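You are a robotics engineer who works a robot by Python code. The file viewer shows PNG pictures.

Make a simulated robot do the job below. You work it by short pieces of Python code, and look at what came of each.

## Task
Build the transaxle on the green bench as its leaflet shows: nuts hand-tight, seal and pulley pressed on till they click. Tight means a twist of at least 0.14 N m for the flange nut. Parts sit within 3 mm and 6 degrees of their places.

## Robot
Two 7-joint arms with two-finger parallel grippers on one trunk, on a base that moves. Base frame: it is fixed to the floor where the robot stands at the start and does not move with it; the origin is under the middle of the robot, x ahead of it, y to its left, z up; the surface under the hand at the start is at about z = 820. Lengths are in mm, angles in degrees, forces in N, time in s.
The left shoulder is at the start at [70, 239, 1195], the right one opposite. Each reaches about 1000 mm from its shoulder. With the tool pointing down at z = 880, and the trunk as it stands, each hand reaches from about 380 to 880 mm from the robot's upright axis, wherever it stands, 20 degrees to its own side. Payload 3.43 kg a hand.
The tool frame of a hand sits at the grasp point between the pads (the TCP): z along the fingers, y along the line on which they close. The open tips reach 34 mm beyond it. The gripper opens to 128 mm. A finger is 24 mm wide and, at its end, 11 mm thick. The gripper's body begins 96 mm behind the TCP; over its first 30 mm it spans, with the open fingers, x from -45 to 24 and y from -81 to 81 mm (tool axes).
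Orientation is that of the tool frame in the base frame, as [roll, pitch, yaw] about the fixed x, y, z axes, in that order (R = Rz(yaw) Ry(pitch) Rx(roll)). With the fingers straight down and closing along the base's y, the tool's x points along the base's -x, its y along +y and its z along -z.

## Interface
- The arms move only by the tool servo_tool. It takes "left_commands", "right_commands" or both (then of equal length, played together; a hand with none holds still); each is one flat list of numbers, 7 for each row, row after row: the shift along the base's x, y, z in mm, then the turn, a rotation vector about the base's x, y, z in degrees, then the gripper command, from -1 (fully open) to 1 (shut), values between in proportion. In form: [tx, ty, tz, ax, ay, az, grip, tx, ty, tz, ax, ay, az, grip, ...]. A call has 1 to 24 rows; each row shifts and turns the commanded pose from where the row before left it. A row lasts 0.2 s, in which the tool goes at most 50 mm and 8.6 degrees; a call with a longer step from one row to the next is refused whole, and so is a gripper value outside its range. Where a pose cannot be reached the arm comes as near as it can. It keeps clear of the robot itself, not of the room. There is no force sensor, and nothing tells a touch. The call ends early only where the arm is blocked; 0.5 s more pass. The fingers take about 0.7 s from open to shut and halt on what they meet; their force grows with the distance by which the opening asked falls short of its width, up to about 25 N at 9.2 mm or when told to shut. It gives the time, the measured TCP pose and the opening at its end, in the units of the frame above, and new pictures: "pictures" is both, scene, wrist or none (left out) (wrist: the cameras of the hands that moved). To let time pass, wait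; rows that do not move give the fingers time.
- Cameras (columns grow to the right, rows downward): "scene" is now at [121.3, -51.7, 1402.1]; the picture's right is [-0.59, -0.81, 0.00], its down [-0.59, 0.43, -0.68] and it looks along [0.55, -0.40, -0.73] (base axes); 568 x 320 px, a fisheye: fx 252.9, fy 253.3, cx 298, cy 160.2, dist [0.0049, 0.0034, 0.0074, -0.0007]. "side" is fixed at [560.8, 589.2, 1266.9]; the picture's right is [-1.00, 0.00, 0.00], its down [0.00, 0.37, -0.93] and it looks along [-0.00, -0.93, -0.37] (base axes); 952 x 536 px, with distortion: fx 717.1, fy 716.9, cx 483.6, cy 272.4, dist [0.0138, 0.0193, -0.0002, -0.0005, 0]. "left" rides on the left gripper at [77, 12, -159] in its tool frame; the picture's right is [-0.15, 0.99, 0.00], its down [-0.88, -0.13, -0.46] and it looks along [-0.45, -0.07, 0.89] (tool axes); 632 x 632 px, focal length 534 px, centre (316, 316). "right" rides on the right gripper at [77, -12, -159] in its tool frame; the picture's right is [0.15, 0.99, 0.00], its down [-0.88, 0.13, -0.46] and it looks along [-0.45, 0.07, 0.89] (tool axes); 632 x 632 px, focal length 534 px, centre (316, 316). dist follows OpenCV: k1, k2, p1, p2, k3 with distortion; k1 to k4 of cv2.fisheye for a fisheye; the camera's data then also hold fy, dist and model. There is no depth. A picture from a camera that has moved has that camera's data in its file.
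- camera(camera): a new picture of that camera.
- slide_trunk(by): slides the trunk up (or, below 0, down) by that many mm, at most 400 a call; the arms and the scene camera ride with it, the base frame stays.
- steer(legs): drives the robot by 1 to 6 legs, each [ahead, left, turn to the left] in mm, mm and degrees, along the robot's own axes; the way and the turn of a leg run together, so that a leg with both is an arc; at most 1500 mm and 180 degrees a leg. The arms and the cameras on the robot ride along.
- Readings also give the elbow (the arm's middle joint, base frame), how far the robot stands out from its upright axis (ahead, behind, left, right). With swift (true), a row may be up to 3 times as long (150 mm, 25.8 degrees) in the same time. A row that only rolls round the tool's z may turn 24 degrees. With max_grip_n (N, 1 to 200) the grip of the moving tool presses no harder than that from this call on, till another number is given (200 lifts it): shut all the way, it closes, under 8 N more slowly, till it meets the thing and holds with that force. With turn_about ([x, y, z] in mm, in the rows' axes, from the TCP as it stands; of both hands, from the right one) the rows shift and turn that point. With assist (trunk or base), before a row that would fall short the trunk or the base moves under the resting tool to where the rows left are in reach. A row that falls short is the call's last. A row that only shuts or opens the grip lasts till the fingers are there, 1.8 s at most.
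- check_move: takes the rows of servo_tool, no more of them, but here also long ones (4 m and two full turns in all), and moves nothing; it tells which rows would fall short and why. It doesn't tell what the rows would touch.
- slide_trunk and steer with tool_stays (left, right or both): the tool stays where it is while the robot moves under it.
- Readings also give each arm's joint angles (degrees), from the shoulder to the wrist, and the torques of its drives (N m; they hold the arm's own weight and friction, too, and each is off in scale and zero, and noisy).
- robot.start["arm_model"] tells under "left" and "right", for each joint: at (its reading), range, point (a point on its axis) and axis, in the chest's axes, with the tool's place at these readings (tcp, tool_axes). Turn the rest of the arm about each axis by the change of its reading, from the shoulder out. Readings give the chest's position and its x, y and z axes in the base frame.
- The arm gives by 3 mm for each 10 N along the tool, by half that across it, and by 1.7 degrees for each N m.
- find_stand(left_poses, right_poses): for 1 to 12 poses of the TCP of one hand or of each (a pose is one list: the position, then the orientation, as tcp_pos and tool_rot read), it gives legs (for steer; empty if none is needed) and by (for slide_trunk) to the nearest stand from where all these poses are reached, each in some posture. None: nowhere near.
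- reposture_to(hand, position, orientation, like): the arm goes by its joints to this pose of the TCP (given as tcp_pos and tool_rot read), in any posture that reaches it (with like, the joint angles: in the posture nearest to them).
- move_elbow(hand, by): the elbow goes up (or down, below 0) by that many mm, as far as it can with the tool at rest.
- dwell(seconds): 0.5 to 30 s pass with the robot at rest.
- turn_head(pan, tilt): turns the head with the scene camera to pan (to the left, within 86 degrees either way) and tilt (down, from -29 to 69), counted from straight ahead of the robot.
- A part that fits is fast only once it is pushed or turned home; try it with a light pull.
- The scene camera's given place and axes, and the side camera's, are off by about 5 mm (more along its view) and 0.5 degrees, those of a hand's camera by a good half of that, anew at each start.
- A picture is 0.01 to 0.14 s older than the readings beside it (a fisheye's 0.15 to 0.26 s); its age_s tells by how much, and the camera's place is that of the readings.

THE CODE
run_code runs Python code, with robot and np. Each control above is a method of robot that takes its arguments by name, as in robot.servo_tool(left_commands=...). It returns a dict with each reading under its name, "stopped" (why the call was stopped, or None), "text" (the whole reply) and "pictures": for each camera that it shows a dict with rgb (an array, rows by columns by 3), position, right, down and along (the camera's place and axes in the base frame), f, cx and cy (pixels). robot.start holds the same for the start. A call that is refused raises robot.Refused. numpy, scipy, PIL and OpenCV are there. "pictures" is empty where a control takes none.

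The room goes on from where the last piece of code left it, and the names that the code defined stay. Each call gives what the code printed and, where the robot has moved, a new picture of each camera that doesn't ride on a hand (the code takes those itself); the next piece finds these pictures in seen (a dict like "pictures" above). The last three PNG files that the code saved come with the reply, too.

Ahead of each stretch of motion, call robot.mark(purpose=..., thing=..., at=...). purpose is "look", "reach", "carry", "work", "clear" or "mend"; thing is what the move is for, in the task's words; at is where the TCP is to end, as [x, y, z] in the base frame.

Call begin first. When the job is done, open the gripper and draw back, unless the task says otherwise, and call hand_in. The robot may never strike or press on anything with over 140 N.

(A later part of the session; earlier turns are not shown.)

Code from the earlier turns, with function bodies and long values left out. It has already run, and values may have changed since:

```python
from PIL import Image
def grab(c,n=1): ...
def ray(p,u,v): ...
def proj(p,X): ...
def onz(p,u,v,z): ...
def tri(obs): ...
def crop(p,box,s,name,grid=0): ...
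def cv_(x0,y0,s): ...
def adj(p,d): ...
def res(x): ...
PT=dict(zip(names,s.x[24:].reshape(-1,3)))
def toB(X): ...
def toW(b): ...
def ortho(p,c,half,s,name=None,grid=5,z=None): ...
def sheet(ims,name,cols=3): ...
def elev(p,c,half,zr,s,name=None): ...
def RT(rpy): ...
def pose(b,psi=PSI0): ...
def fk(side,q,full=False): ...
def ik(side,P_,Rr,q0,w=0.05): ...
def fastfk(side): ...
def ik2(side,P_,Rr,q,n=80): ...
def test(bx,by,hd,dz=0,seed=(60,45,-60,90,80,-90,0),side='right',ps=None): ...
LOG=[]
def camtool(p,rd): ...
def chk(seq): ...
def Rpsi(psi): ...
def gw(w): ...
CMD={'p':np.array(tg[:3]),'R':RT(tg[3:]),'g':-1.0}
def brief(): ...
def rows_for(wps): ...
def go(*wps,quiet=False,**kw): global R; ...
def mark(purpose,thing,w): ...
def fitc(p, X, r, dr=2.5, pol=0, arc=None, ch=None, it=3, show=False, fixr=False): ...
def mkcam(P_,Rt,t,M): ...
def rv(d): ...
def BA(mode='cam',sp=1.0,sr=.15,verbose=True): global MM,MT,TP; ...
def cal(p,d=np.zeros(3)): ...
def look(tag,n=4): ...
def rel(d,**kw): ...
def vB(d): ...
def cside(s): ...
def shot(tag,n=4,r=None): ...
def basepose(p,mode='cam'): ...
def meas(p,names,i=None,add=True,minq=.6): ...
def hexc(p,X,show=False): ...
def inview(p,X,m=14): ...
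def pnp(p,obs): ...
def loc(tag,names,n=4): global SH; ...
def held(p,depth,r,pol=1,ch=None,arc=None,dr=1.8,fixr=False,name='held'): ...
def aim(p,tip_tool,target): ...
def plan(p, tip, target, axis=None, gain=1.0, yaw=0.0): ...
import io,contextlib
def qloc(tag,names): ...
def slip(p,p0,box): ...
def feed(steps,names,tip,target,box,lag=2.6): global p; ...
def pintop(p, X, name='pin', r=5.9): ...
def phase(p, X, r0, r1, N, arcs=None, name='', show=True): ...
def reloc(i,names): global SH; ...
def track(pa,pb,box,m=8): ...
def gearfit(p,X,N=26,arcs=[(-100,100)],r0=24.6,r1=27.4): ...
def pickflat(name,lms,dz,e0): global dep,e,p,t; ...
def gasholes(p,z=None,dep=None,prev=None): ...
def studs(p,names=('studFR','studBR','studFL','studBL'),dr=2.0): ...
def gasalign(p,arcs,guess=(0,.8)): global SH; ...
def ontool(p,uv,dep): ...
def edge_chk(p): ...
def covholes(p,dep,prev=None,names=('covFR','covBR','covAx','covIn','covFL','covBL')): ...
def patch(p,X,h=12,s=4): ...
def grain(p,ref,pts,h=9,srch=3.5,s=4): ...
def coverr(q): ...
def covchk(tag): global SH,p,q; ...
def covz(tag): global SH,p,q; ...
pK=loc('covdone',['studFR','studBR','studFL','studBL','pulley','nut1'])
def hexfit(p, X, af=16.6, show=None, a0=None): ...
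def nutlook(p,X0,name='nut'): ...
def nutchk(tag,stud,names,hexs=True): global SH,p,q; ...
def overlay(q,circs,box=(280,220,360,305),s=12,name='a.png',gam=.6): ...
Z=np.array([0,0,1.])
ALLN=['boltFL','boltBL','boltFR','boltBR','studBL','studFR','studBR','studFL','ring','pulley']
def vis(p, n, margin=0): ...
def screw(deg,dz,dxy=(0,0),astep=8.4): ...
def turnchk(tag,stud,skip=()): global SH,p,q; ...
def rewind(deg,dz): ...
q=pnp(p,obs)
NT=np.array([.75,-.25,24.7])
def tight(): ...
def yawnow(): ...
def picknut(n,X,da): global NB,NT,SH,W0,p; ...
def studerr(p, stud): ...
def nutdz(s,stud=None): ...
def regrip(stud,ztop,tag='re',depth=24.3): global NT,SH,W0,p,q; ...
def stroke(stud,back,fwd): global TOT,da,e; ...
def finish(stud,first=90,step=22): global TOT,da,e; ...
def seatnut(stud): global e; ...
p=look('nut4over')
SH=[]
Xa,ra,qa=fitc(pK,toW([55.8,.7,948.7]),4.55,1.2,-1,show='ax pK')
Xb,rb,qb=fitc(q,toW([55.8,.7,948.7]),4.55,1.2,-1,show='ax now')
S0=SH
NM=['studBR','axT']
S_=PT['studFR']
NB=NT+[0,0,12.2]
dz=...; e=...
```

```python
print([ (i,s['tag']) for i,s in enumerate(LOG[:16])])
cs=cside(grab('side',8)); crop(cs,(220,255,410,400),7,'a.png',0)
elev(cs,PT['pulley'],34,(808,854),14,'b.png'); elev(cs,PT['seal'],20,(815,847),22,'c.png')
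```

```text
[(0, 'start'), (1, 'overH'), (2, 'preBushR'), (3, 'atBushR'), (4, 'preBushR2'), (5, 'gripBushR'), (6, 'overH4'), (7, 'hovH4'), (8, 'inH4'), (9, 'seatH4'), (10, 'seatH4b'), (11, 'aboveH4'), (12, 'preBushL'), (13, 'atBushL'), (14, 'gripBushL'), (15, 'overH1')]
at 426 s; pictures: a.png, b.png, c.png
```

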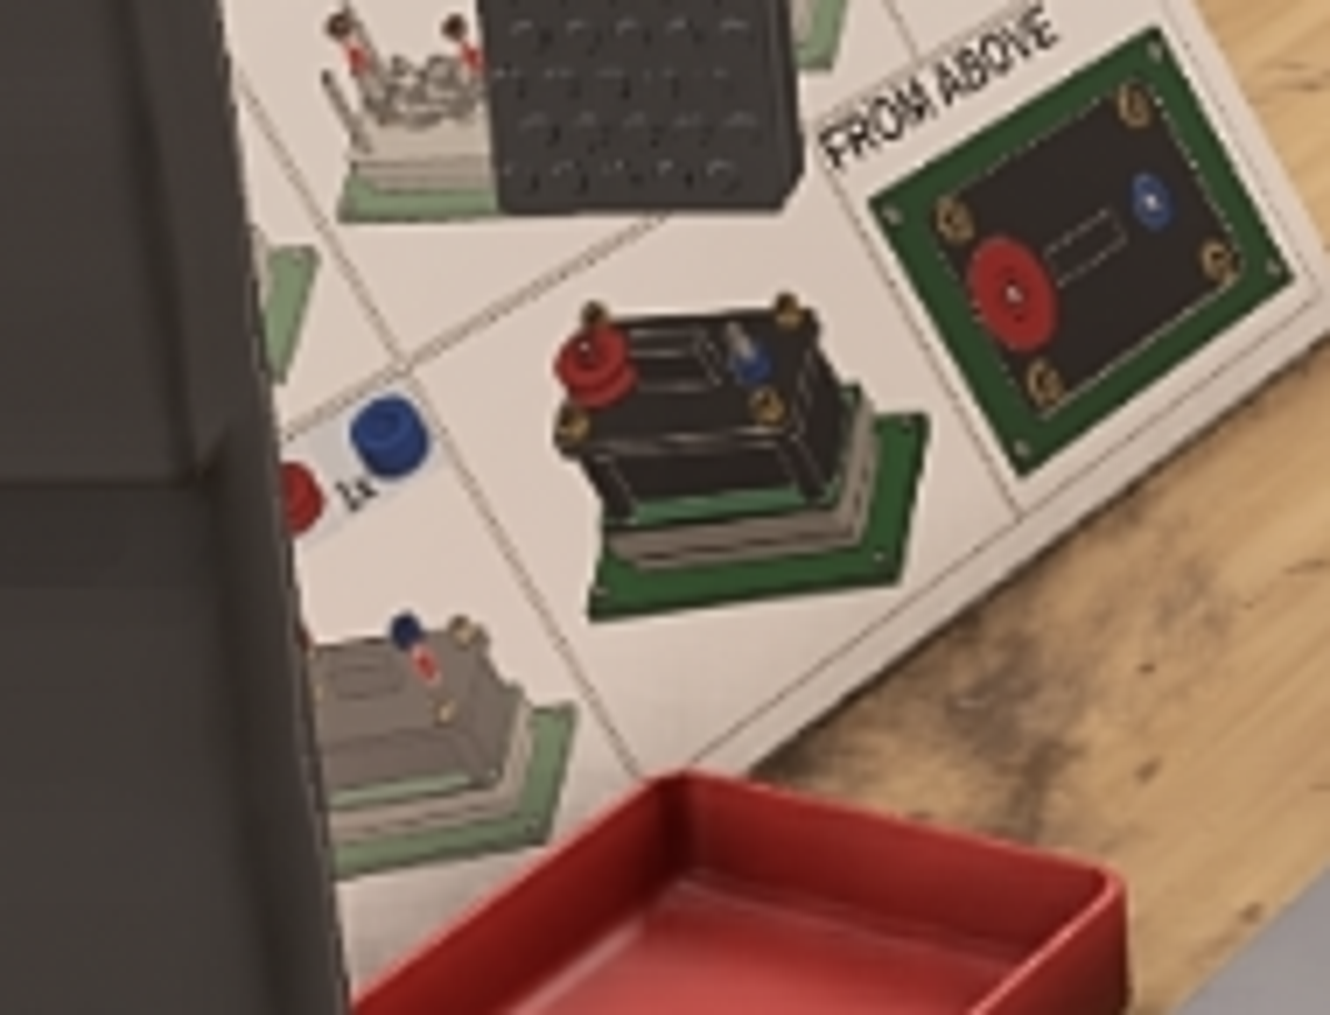

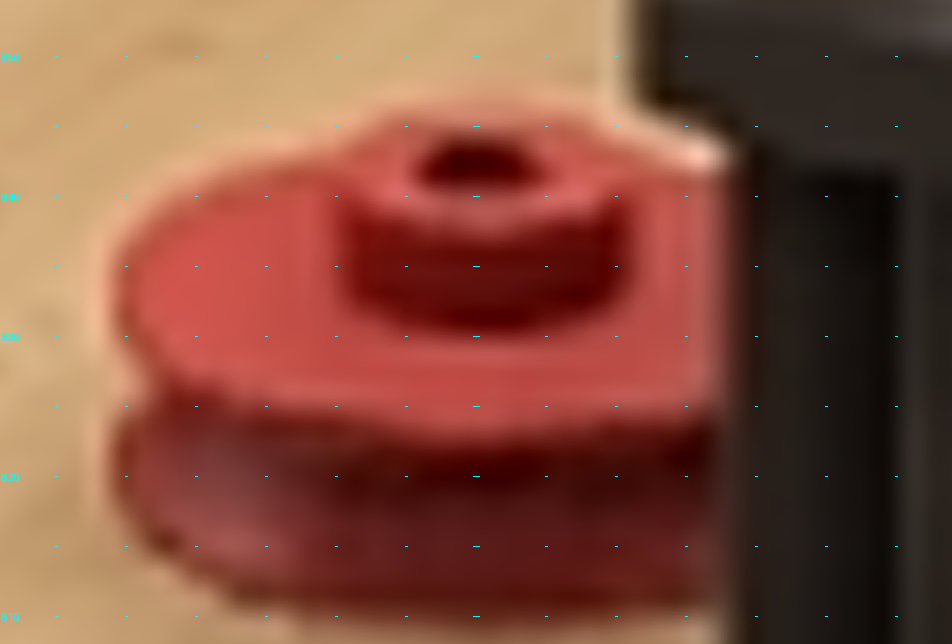

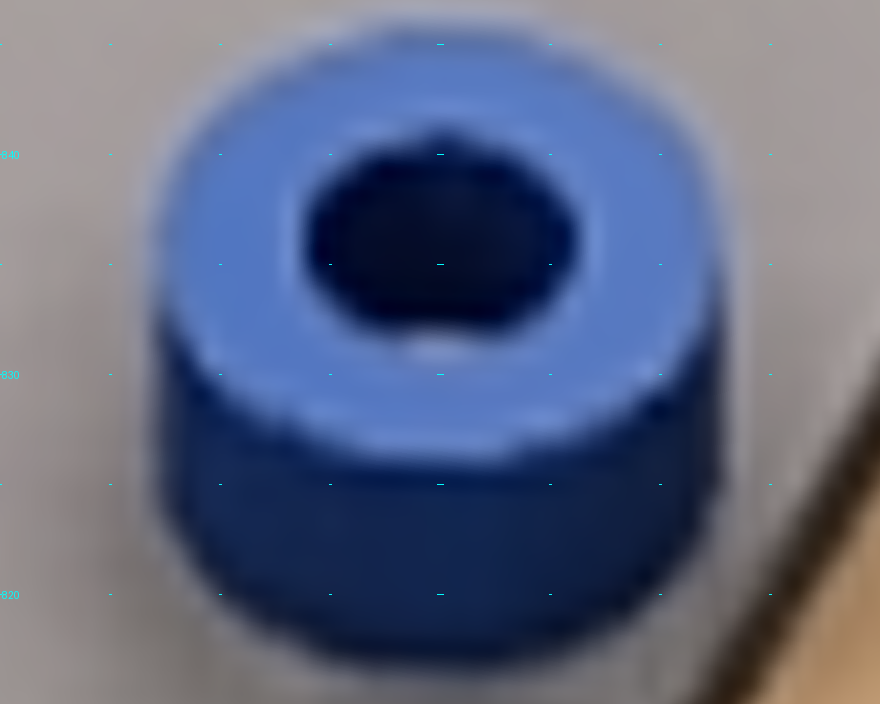

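```python
mark('clear','flange nut',CMD['p']+[0,0,45])
go(rel([0,0,1.5],g=gw(33),n=1),rel([0,0,2],n=1),rel([0,3,45],n=2),quiet=True)
p=look('n4done'); crop(p,(250,170,400,320),7,'a.png',0)
P=toB(PT['pulley'])
mark('reach','pulley',toW([P[0],P[1],869]))
go(dict(p=toW([66,85,1000]),step=45),dict(p=toW([P[0],P[1]-1,960]),step=40),dict(p=toW([P[0]-.3,P[1],900]),step=25))
p=look('pulhov'); SH=[]
X,rr,qq=fitc(p,PT['pulley'],5.12,2.5,1,show='bore'); print(toB(X),rr,qq,p['Rt'].T@(X-p['tcp']))
for dz in (7,8,9):
    Xf,rf,qf=fitc(p,X-[0,0,dz],25.5,2,-1,ch=(1,-1,0),arc=[(-30,130)],show='rim'); print(dz,vB(Xf-X),rf,qf)
sheet(SH,'s.png',4); Image.fromarray(p['rgb'].astype(np.uint8)).save('b.png'); print(yawnow())
```

```text
t 429.4 tcpB [ 57.49 135.29 900.5 ] cmdB [ 58.78 135.36 900.  ] rotErr(uvz) [-0.36  0.02  1.  ] w 33.4 q [72.2, 65.6, -73.0, 90.1, 82.8, -90.7, 84.1] tq [21.27, 5.59, 8.38, 1.29, 0.0, 0.22, -0.14] stop None
[ 58.41 136.15 841.94] 5.164936391474251 (0.04729615034435897, 1.0) [ 0.03 -1.27 59.01]
7 [-0.07 -0.07 -7.  ] 26.497598817901064 (0.050832914347713754, 0.6296296296296297)
8 [ 0.1   0.22 -8.  ] 26.615104219335397 (0.04987782275805408, 0.6296296296296297)
9 [ 0.25  0.5  -9.  ] 26.750267162389292 (0.04923152596149727, 0.6296296296296297)
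-128.00000000000003
at 429 s; pictures: scene, side, a.png, s.png, b.png
```

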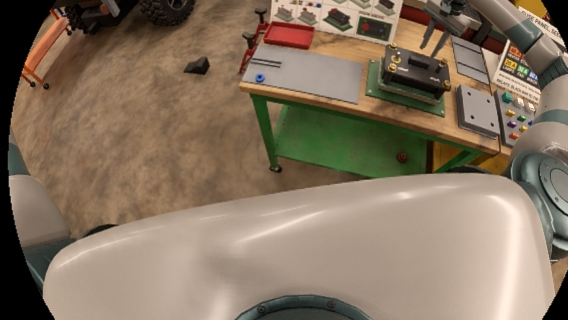

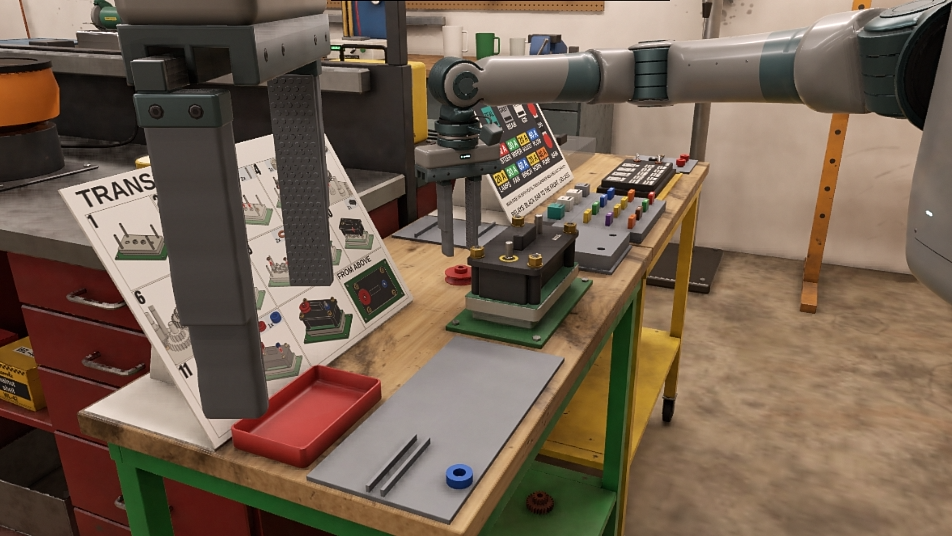

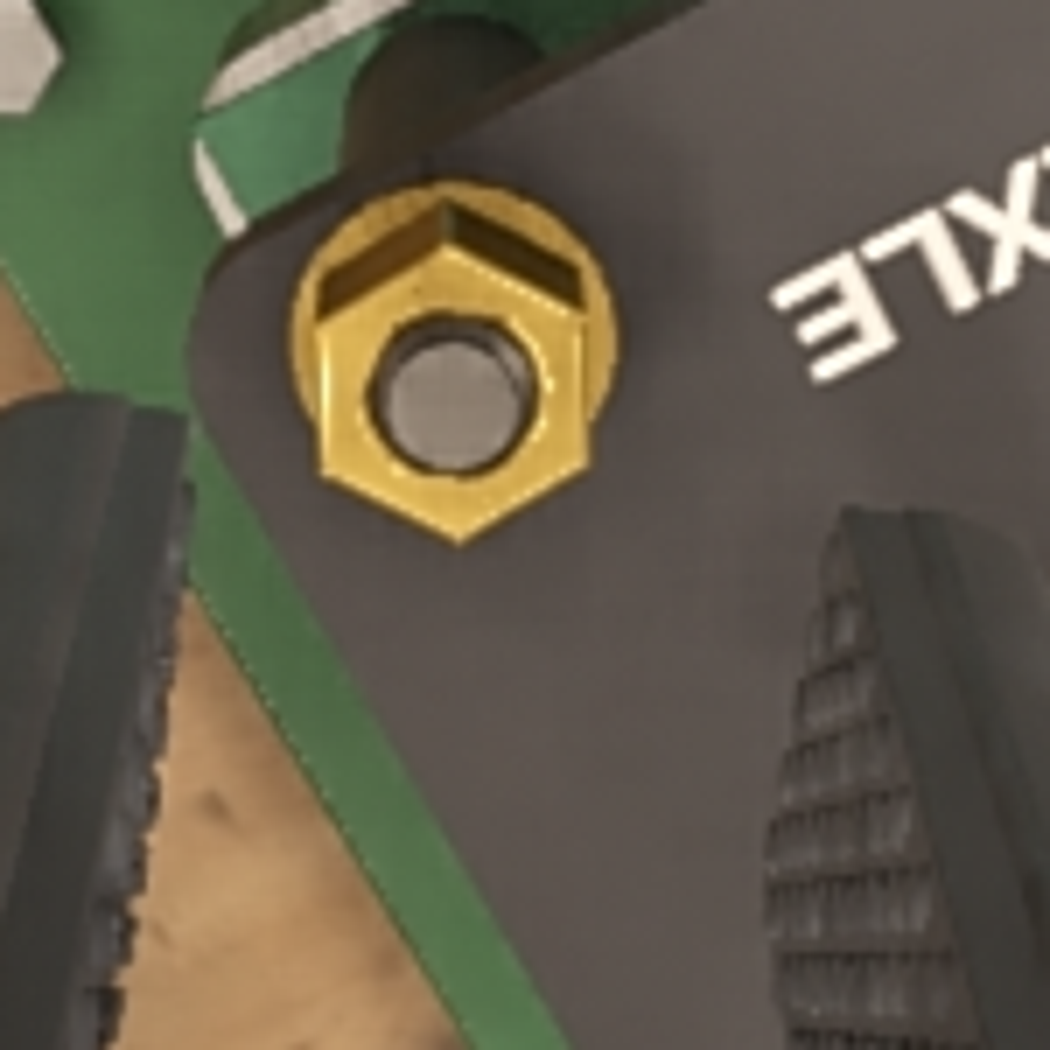

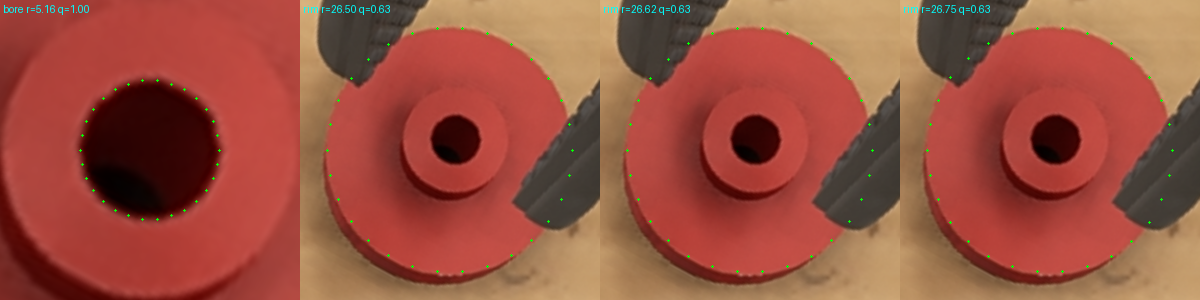

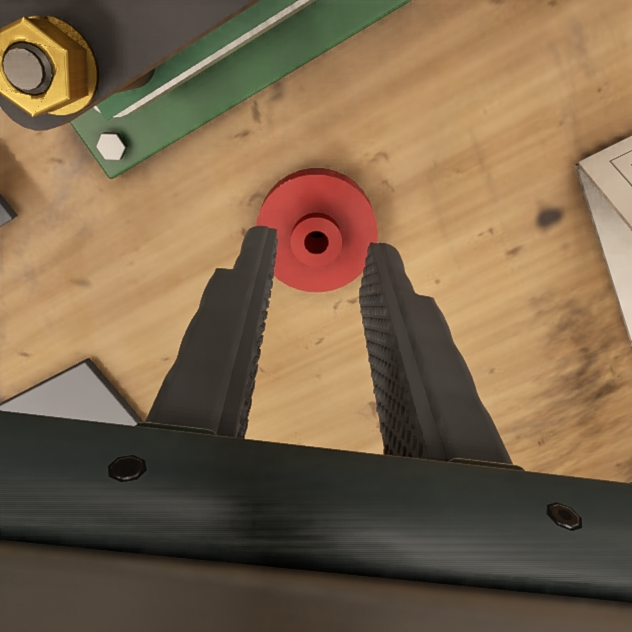

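```python
PD=27.1
w=plan(p,[0,-.1,PD],X,axis=[0,0,1],gain=.8)
go(dict(p=w['p']+[0,0,8],R=w['R'],n=2),dict(p=w['p']+[0,0,.7],n=2))
p=look('puldown'); SH=[]
with contextlib.redirect_stdout(io.StringIO()): obs=meas(p,['pulley','boltBR','studBR'],add=False)
print(list(obs)); q=pnp(p,obs)
X,rr,qq=fitc(q,PT['pulley'],5.12,2.5,1,show='bore'); t=q['Rt'].T@(X-q['tcp']); print(t,rr,qq)
assert np.hypot(t[0],t[1])<2.5
w=plan(q,[0,-.1,PD],X,gain=.7)
go(dict(p=w['p'],g=gw(27),n=2),dict(g=1,n=1),dict(n=3))
p=look('pulgrip')
with contextlib.redirect_stdout(io.StringIO()): obs=meas(p,['boltBR','studBR'],add=False)
q=pnp(p,obs)
X,rr,qq=fitc(q,PT['pulley'],5.12,2.5,1,show='bore'); PTL=q['Rt'].T@(X-q['tcp']); print(PTL,rr,qq)
pPG=q
sheet(SH,'s.png',6); crop(p,(220,170,420,370),5,'a.png',0)
```

```text
t 430.8 tcpB [ 58.   132.89 870.9 ] cmdB [ 59.49 134.53 868.79] rotErr(uvz) [-0.17  0.18  1.  ] w 33.4 q [69.0, 65.6, -73.4, 90.1, 81.3, -87.0, 84.2] tq [20.26, 5.77, 9.1, 1.34, 0.0, 0.37, -0.12] stop None
['pulley', 'boltBR']
  pnp n 2 rms px 0.04 tcp [ 58.95 134.17 870.24] true-cmd [-0.54 -0.36  1.45] tilt [-0.11  0.18]
[-0.97  0.5  28.3 ] 5.222134271221423 (0.04728299265437874, 1.0)
t 432.6 tcpB [ 59.14 134.27 869.3 ] cmdB [ 59.57 135.33 867.6 ] rotErr(uvz) [-0.25  0.24  1.  ] w 20.9 q [68.9, 65.4, -73.4, 89.5, 81.4, -86.9, 83.8] tq [19.62, 6.28, 7.86, 0.81, -0.01, 0.26, -0.15] stop None
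  pnp n 1 rms px 0.01 tcp [ 59.77 135.4  868.44] true-cmd [0.2  0.07 0.85] tilt [-0.16  0.13]
[ 0.4  -0.14 26.5 ] 5.216764659194753 (0.04794755399332029, 1.0)
at 433 s; pictures: scene, side, s.png, a.png
```

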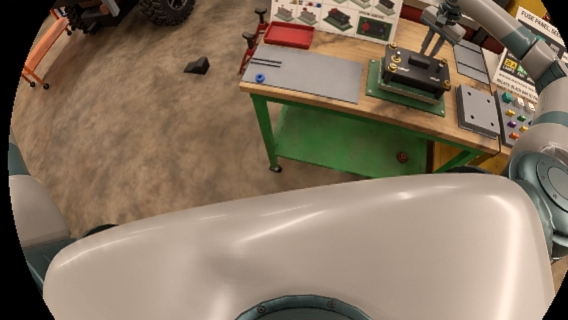

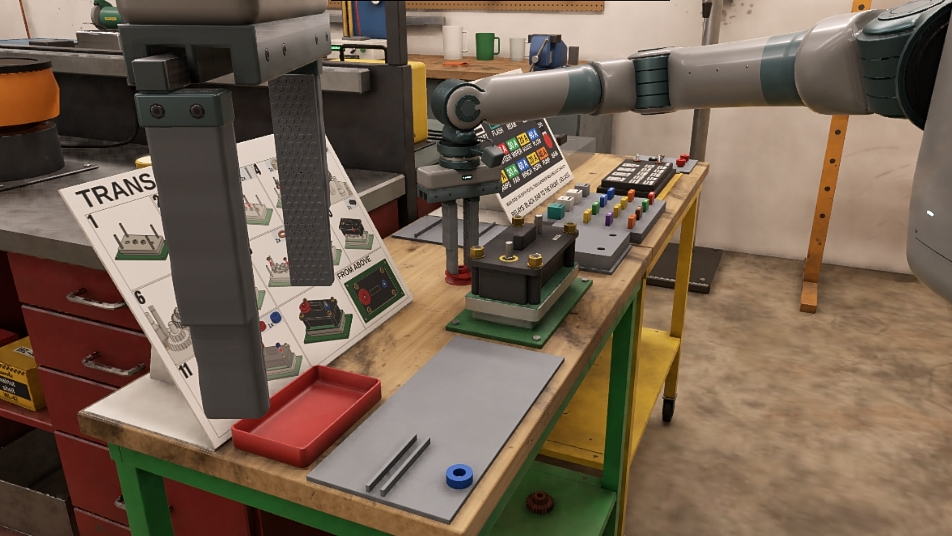

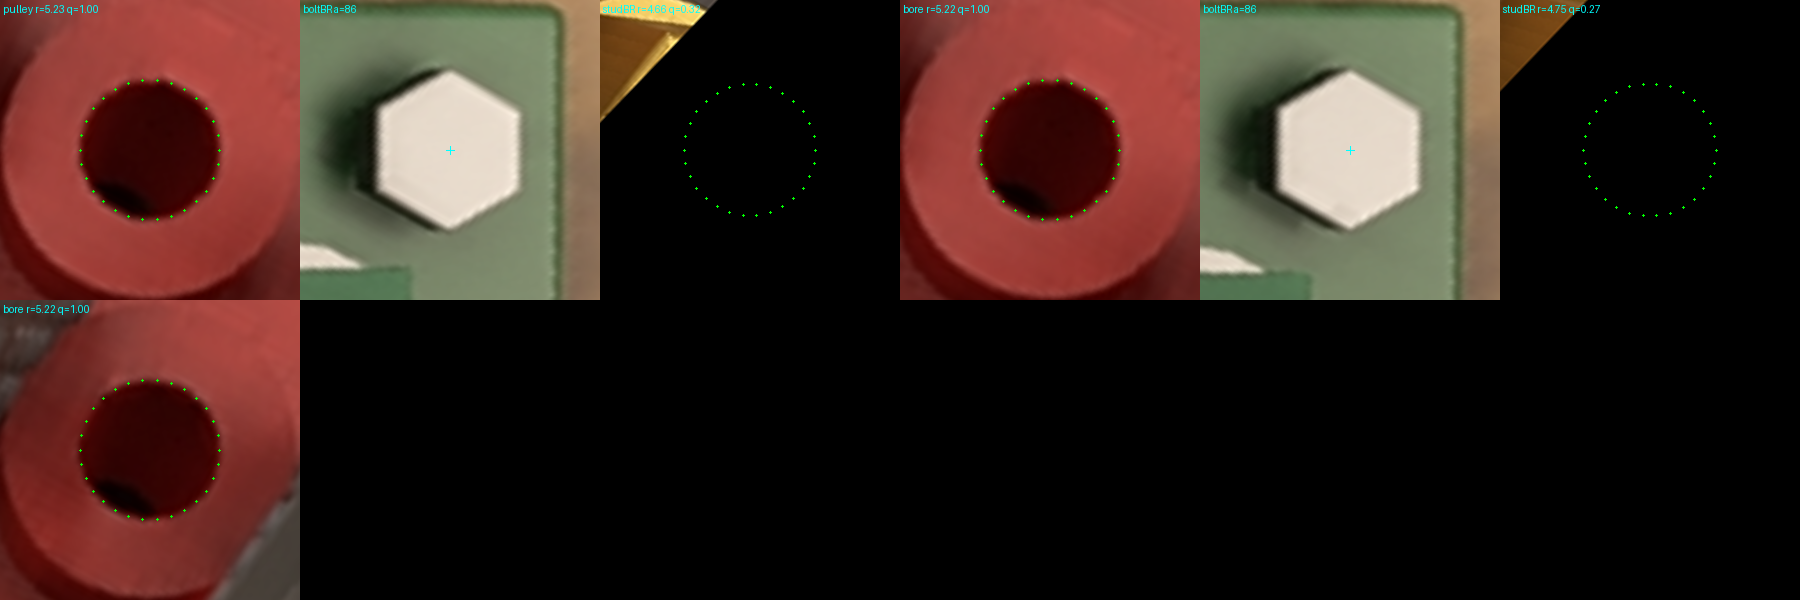

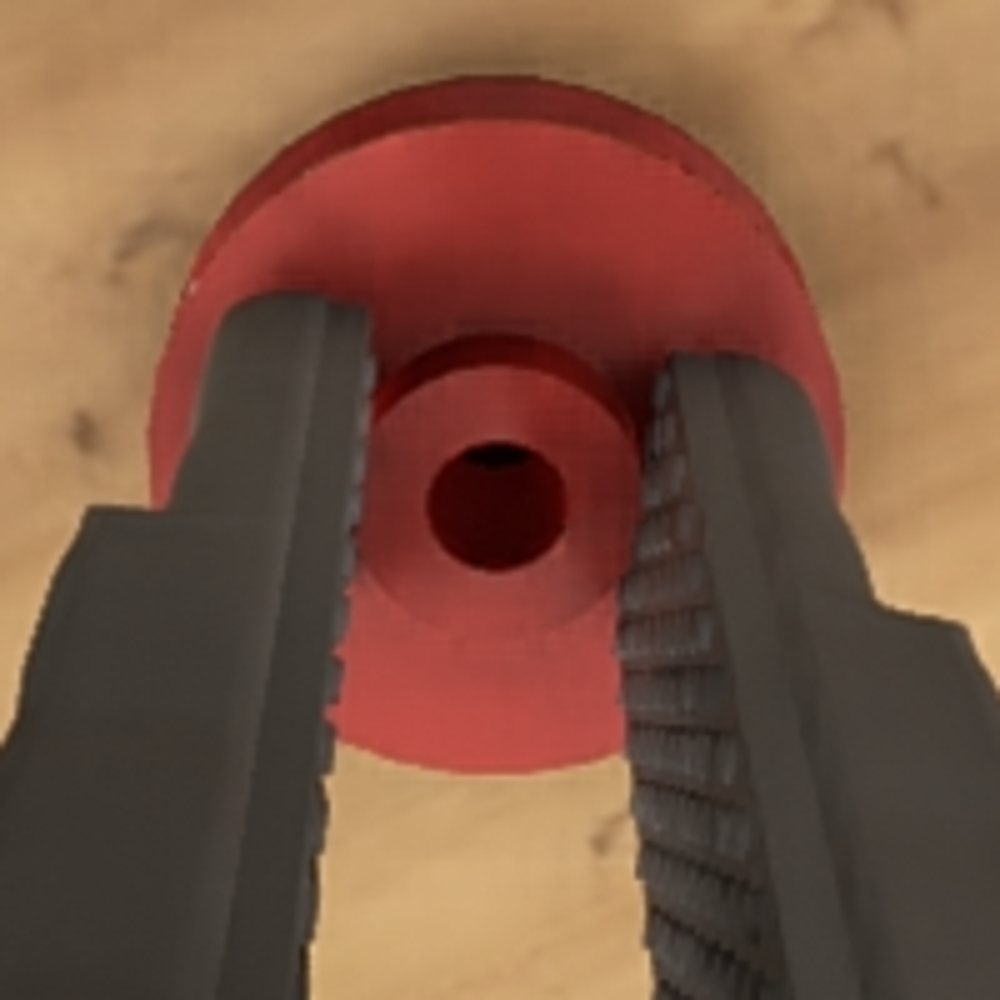

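```python
SH=[]; ob=[]
for tg,nm in [('nut1over',['boltFL','boltBL','studBL','ring']),('n1t1',['studBL','ring','studFL']),('covdone',['studFR','studFL','ring','pulley']),('n1re',['boltFL','boltBL','studBL','ring','studFL'])]:
    s=cal(LOG[max(i for i,x in enumerate(LOG) if x['tag']==tg)]); S0=list(SH)
    with contextlib.redirect_stdout(io.StringIO()): s=pnp(s,meas(s,nm,add=False))
    SH=S0; Xi,ri,qi=fitc(s,toW([-65.9,1.2,943.5]),3.7,1.0,-1,show=tg); print(tg,toB(Xi),round(ri,2),qi); ob.append((s,*proj(s,Xi)[0]))
Xi,res=tri(ob); print(toB(Xi),res); sheet(SH,'s.png',4)
PT['inT']=Xi; I=toB(Xi)
PTL=np.array([.3,-.14,26.7]); PB=PTL+[0,0,21.6]
mark('carry','pulley',toW([I[0],I[1],971]))
go(rel([0,0,12],n=1),dict(p=toW([52,128,985]),step=40),dict(p=toW([15,90,1018]),step=40),dict(p=toW([I[0]+6,I[1]+8,1014]),step=40),dict(p=toW([I[0]-.5,I[1]-.3,1000]),n=3))
p=look('pulover'); SH=[]
ALLN=[k for k in ALLN if k not in('pulley','ring')]
NM=[k for k in ALLN if vis(p,k)]
q=pnp(p,meas(p,NM,add=False)); held(q,26.7,5.2,1); e=aim(q,PB,Xi)
Image.fromarray(p['rgb'].astype(np.uint8)).resize((1264,1264),Image.LANCZOS).save('a.png')
```

```text
nut1over [-65.29   1.37 943.5 ] 3.83 (0.05293915367526747, 1.0)
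n1t1 [-65.42   1.08 943.5 ] 3.65 (0.09601768188197468, 0.8111111111111111)
covdone [-66.32   1.65 943.5 ] 4.12 (0.1770530121708802, 0.6444444444444445)
n1re [-65.34   1.12 943.5 ] 3.8 (0.05534276591545373, 0.8777777777777778)
[-65.63   1.33 944.46] [0.11949044857692945, 0.24107225098696664, 0.3528909357571713, 0.1842909029137706]
t 435.4 tcpB [ -67.24   -1.03 1002.  ] cmdB [ -66.13    1.03 1000.  ] rotErr(uvz) [ 0.06 -0.    0.9 ] w 20.9 q [78.1, 60.6, -67.6, 117.9, 89.9, -103.2, 116.9] tq [20.36, 1.72, 8.49, 0.7, 0.03, 0.34, -0.15] stop None
   boltFL [-0.96  0.57] 84.61 1.0 
   boltBL [-1.31  0.39] 86.12 1.0 
   boltFR [-0.56  0.41] 84.46 1.0 
   studFL [-0.68  0.43] 4.03 1.0 
  pnp n 4 rms px 0.28 tcp [ -66.52    0.32 1001.49] true-cmd [-0.39 -0.72  1.49] tilt [0.09 0.41]
  held held tool xyz [ 0.29 -0.15 26.7 ] r 5.2 q 0.81
  target-tip [ 0.88  1.   -8.73]
at 435 s; pictures: scene, side, s.png, a.png
```

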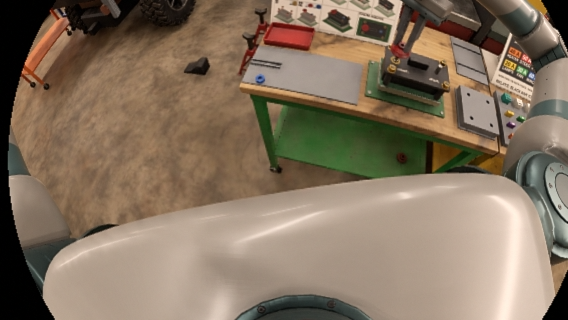

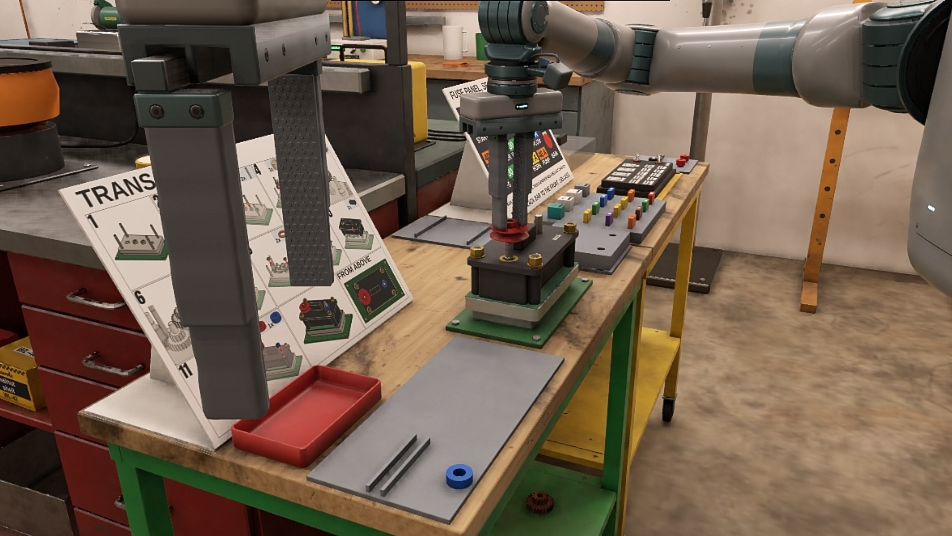

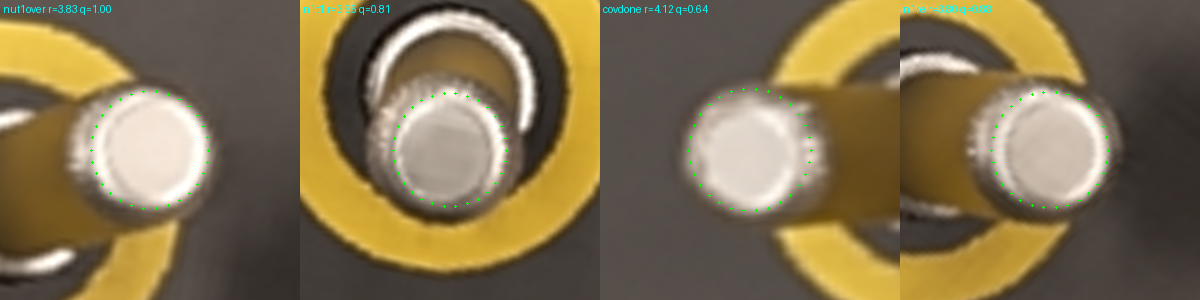

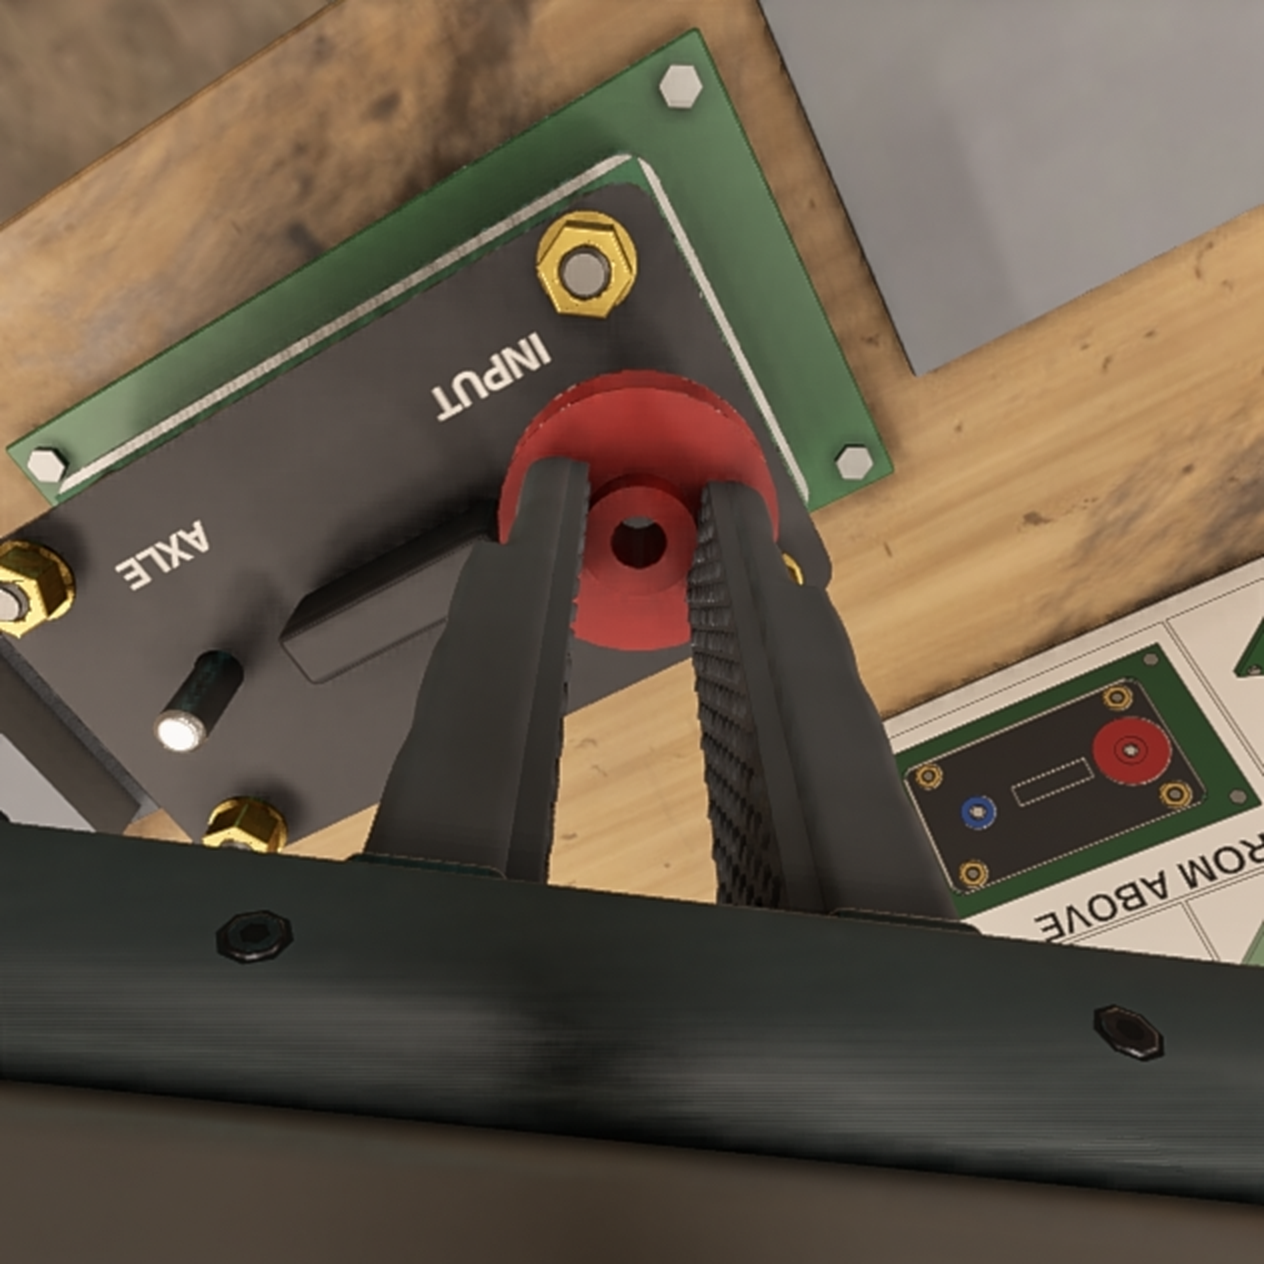

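```python
PAX=pPG['Rt'].T@np.array([0,0,-1.]); PB=PTL+21.6*PAX
def pchk(tag,tip,target,dep,r,pol=1,ch=None):
    global p,q,SH
    p=look(tag); SH=[]
    with contextlib.redirect_stdout(io.StringIO()): obs=meas(p,[k for k in NM if inview(p,PT[k])],add=False)
    q=pnp(p,obs); t=held(q,dep,r,pol,ch=ch); return aim(q,tip,target)
w=plan(q,PB,Xi+[0,0,2.2],axis=PAX,gain=.6); go(dict(p=w['p'],R=w['R'],n=3))
e=pchk('pa',PB,Xi,26.7,5.2)
if np.hypot(*e[:2])>.8:
    go(rel([.7*e[0],.7*e[1],0],n=2)); e=pchk('pa',PB,Xi,26.7,5.2)
if np.hypot(*e[:2])<.8:
    go(rel([.6*e[0],.6*e[1],e[2]+.6],n=1),rel([.6*e[0],.6*e[1],e[2]-6],n=4)); e=pchk('pb',PB,Xi,26.7,5.2)
crop(p,(220,170,420,370),5,'a.png',0)
cs=cside(grab('side',6)); elev(cs,Xi,40,(905,975),12,'c.png')
```

```text
t 436.4 tcpB [-66.55   1.13 994.5 ] cmdB [-65.51   1.8  993.47] rotErr(uvz) [0.01 0.13 0.9 ] w 20.9 q [77.2, 61.0, -67.7, 117.8, 89.4, -102.0, 116.4] tq [20.85, 3.28, 9.13, 0.76, 0.03, 0.3, -0.12] stop None
  pnp n 3 rms px 0.27 tcp [-65.84   0.89 993.9 ] true-cmd [-0.33 -0.91  0.44] tilt [-0.35  0.11]
  held held tool xyz [ 0.36 -0.14 26.7 ] r 5.2 q 0.96
  target-tip [ 0.51  0.73 -1.14]
t 437.2 tcpB [-65.38   2.19 994.6 ] cmdB [-65.15   2.31 993.47] rotErr(uvz) [0.01 0.13 0.9 ] w 20.9 q [77.1, 61.1, -67.7, 117.6, 89.3, -102.0, 116.0] tq [20.44, 3.09, 8.36, 0.74, -0.1, 0.33, -0.13] stop None
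  pnp n 3 rms px 0.22 tcp [-64.88   2.35 993.98] true-cmd [0.28 0.04 0.51] tilt [-0.35  0.1 ]
  held held tool xyz [ 0.34 -0.13 26.7 ] r 5.2 q 0.87
  target-tip [-0.45 -0.73 -1.22]
at 437 s; pictures: scene, side, a.png, c.png
```

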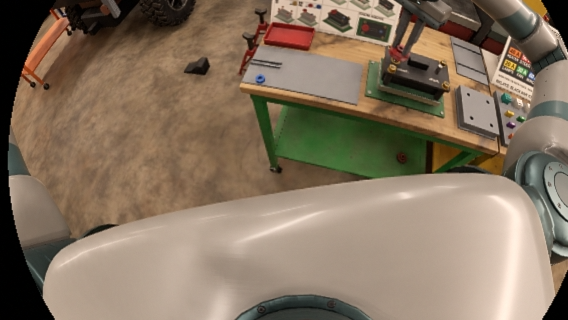

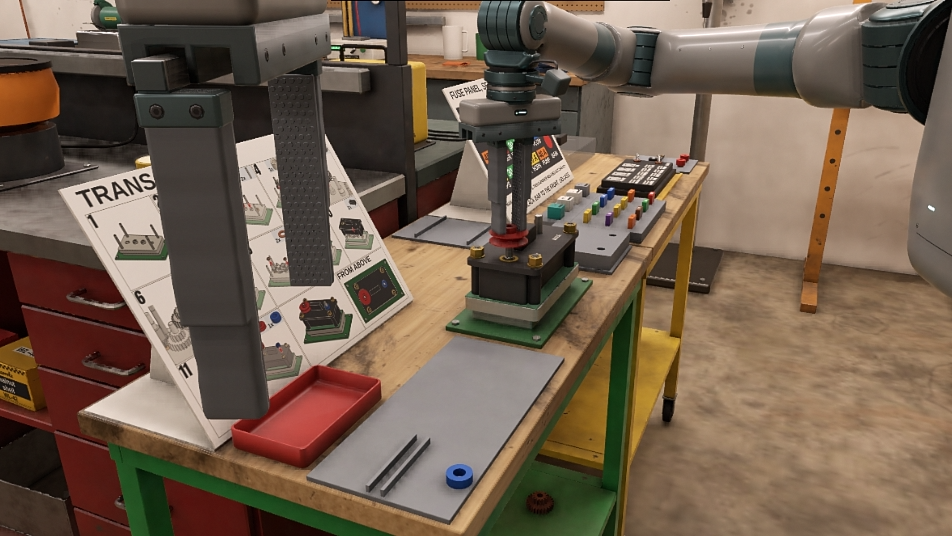

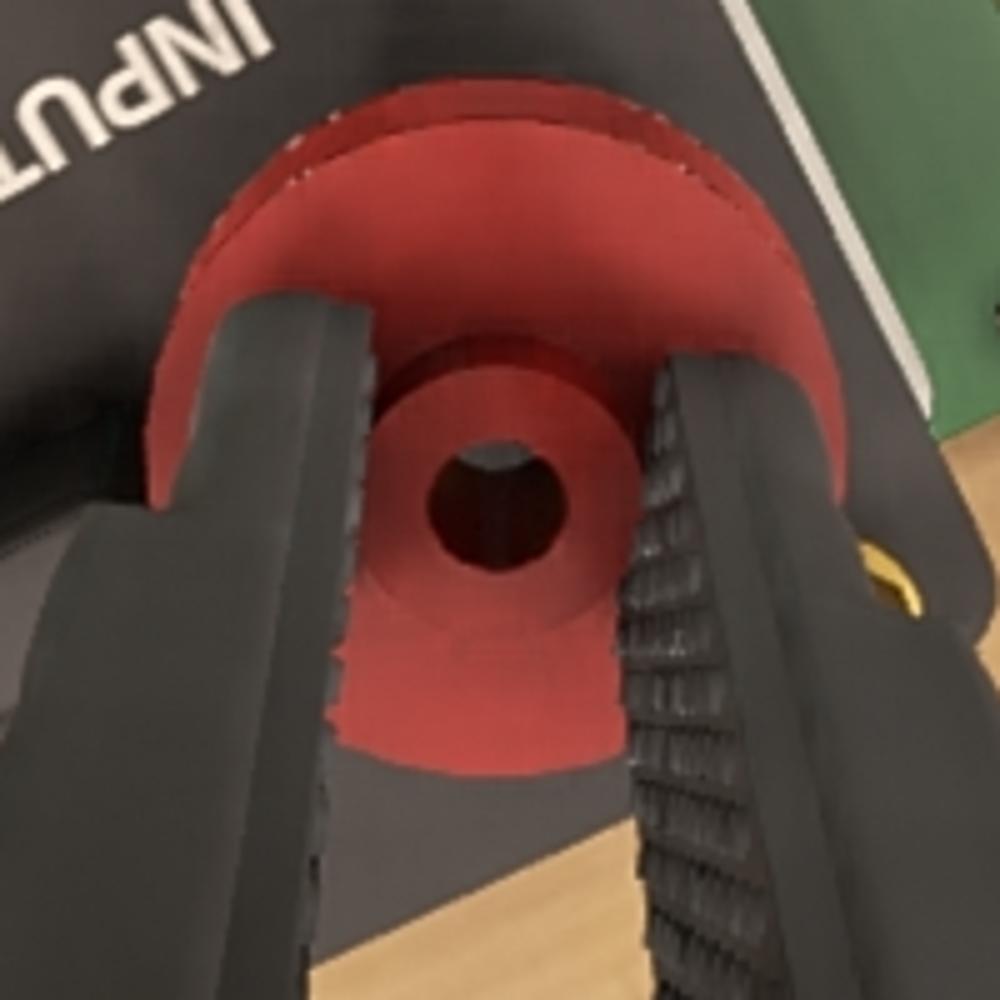

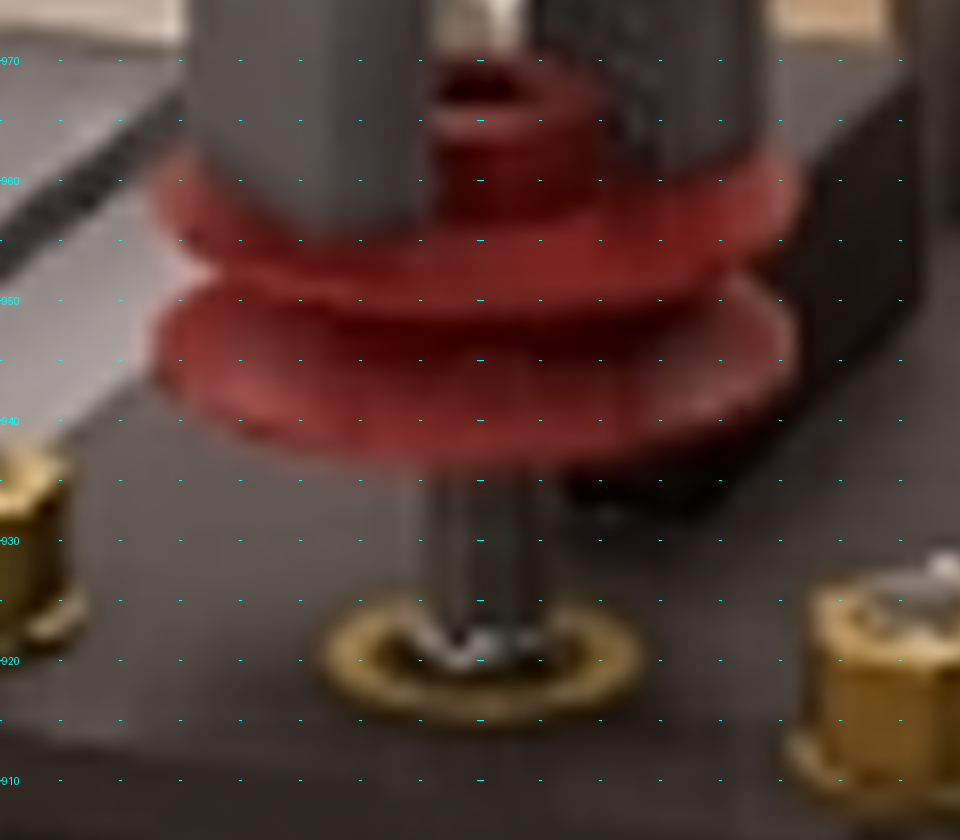

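```python
go(rel([-.2,-.35,-.6],n=1),rel([-.2,-.35,-7],n=4)); e=pchk('pb',PB,Xi,26.7,5.2)
if q['tcp'][2]-CMD['p'][2]<1.5:
    go(rel([.4*e[0],.4*e[1],-8],n=4)); e=pchk('pc',PB,Xi,26.7,5.2)
crop(p,(220,170,420,370),5,'a.png',0)
cs=cside(grab('side',6)); elev(cs,Xi,40,(905,975),12,'c.png')
```

```text
t 438.6 tcpB [-65.88   1.09 988.2 ] cmdB [-65.35   1.96 986.47] rotErr(uvz) [-0.07  0.19  0.9 ] w 20.9 q [76.4, 61.1, -67.9, 117.8, 88.7, -101.4, 116.0] tq [20.43, 3.39, 9.21, 0.7, -0.28, 0.28, -0.27] stop None
  pnp n 3 rms px 0.21 tcp [-65.35   1.6  987.29] true-cmd [ 0.01 -0.36  0.83] tilt [-0.39  0.04]
  held held tool xyz [ 0.34 -0.14 26.7 ] r 5.2 q 0.98
  target-tip [0.05 0.08 5.47]
t 439.9 tcpB [-65.78   2.12 979.3 ] cmdB [-65.33   1.99 978.47] rotErr(uvz) [-0.01  0.27  0.9 ] w 20.9 q [75.6, 61.2, -68.2, 117.8, 88.0, -100.6, 115.9] tq [19.82, 3.23, 9.04, 0.73, -0.3, 0.2, -0.13] stop None
  pnp n 3 rms px 0.37 tcp [-65.18   1.7  978.98] true-cmd [ 0.15 -0.29  0.51] tilt [-0.47  0.07]
  held held tool xyz [ 0.36 -0.13 26.7 ] r 5.21 q 0.83
  target-tip [-0.05 -0.06 13.78]
at 440 s; pictures: scene, side, a.png, c.png
```

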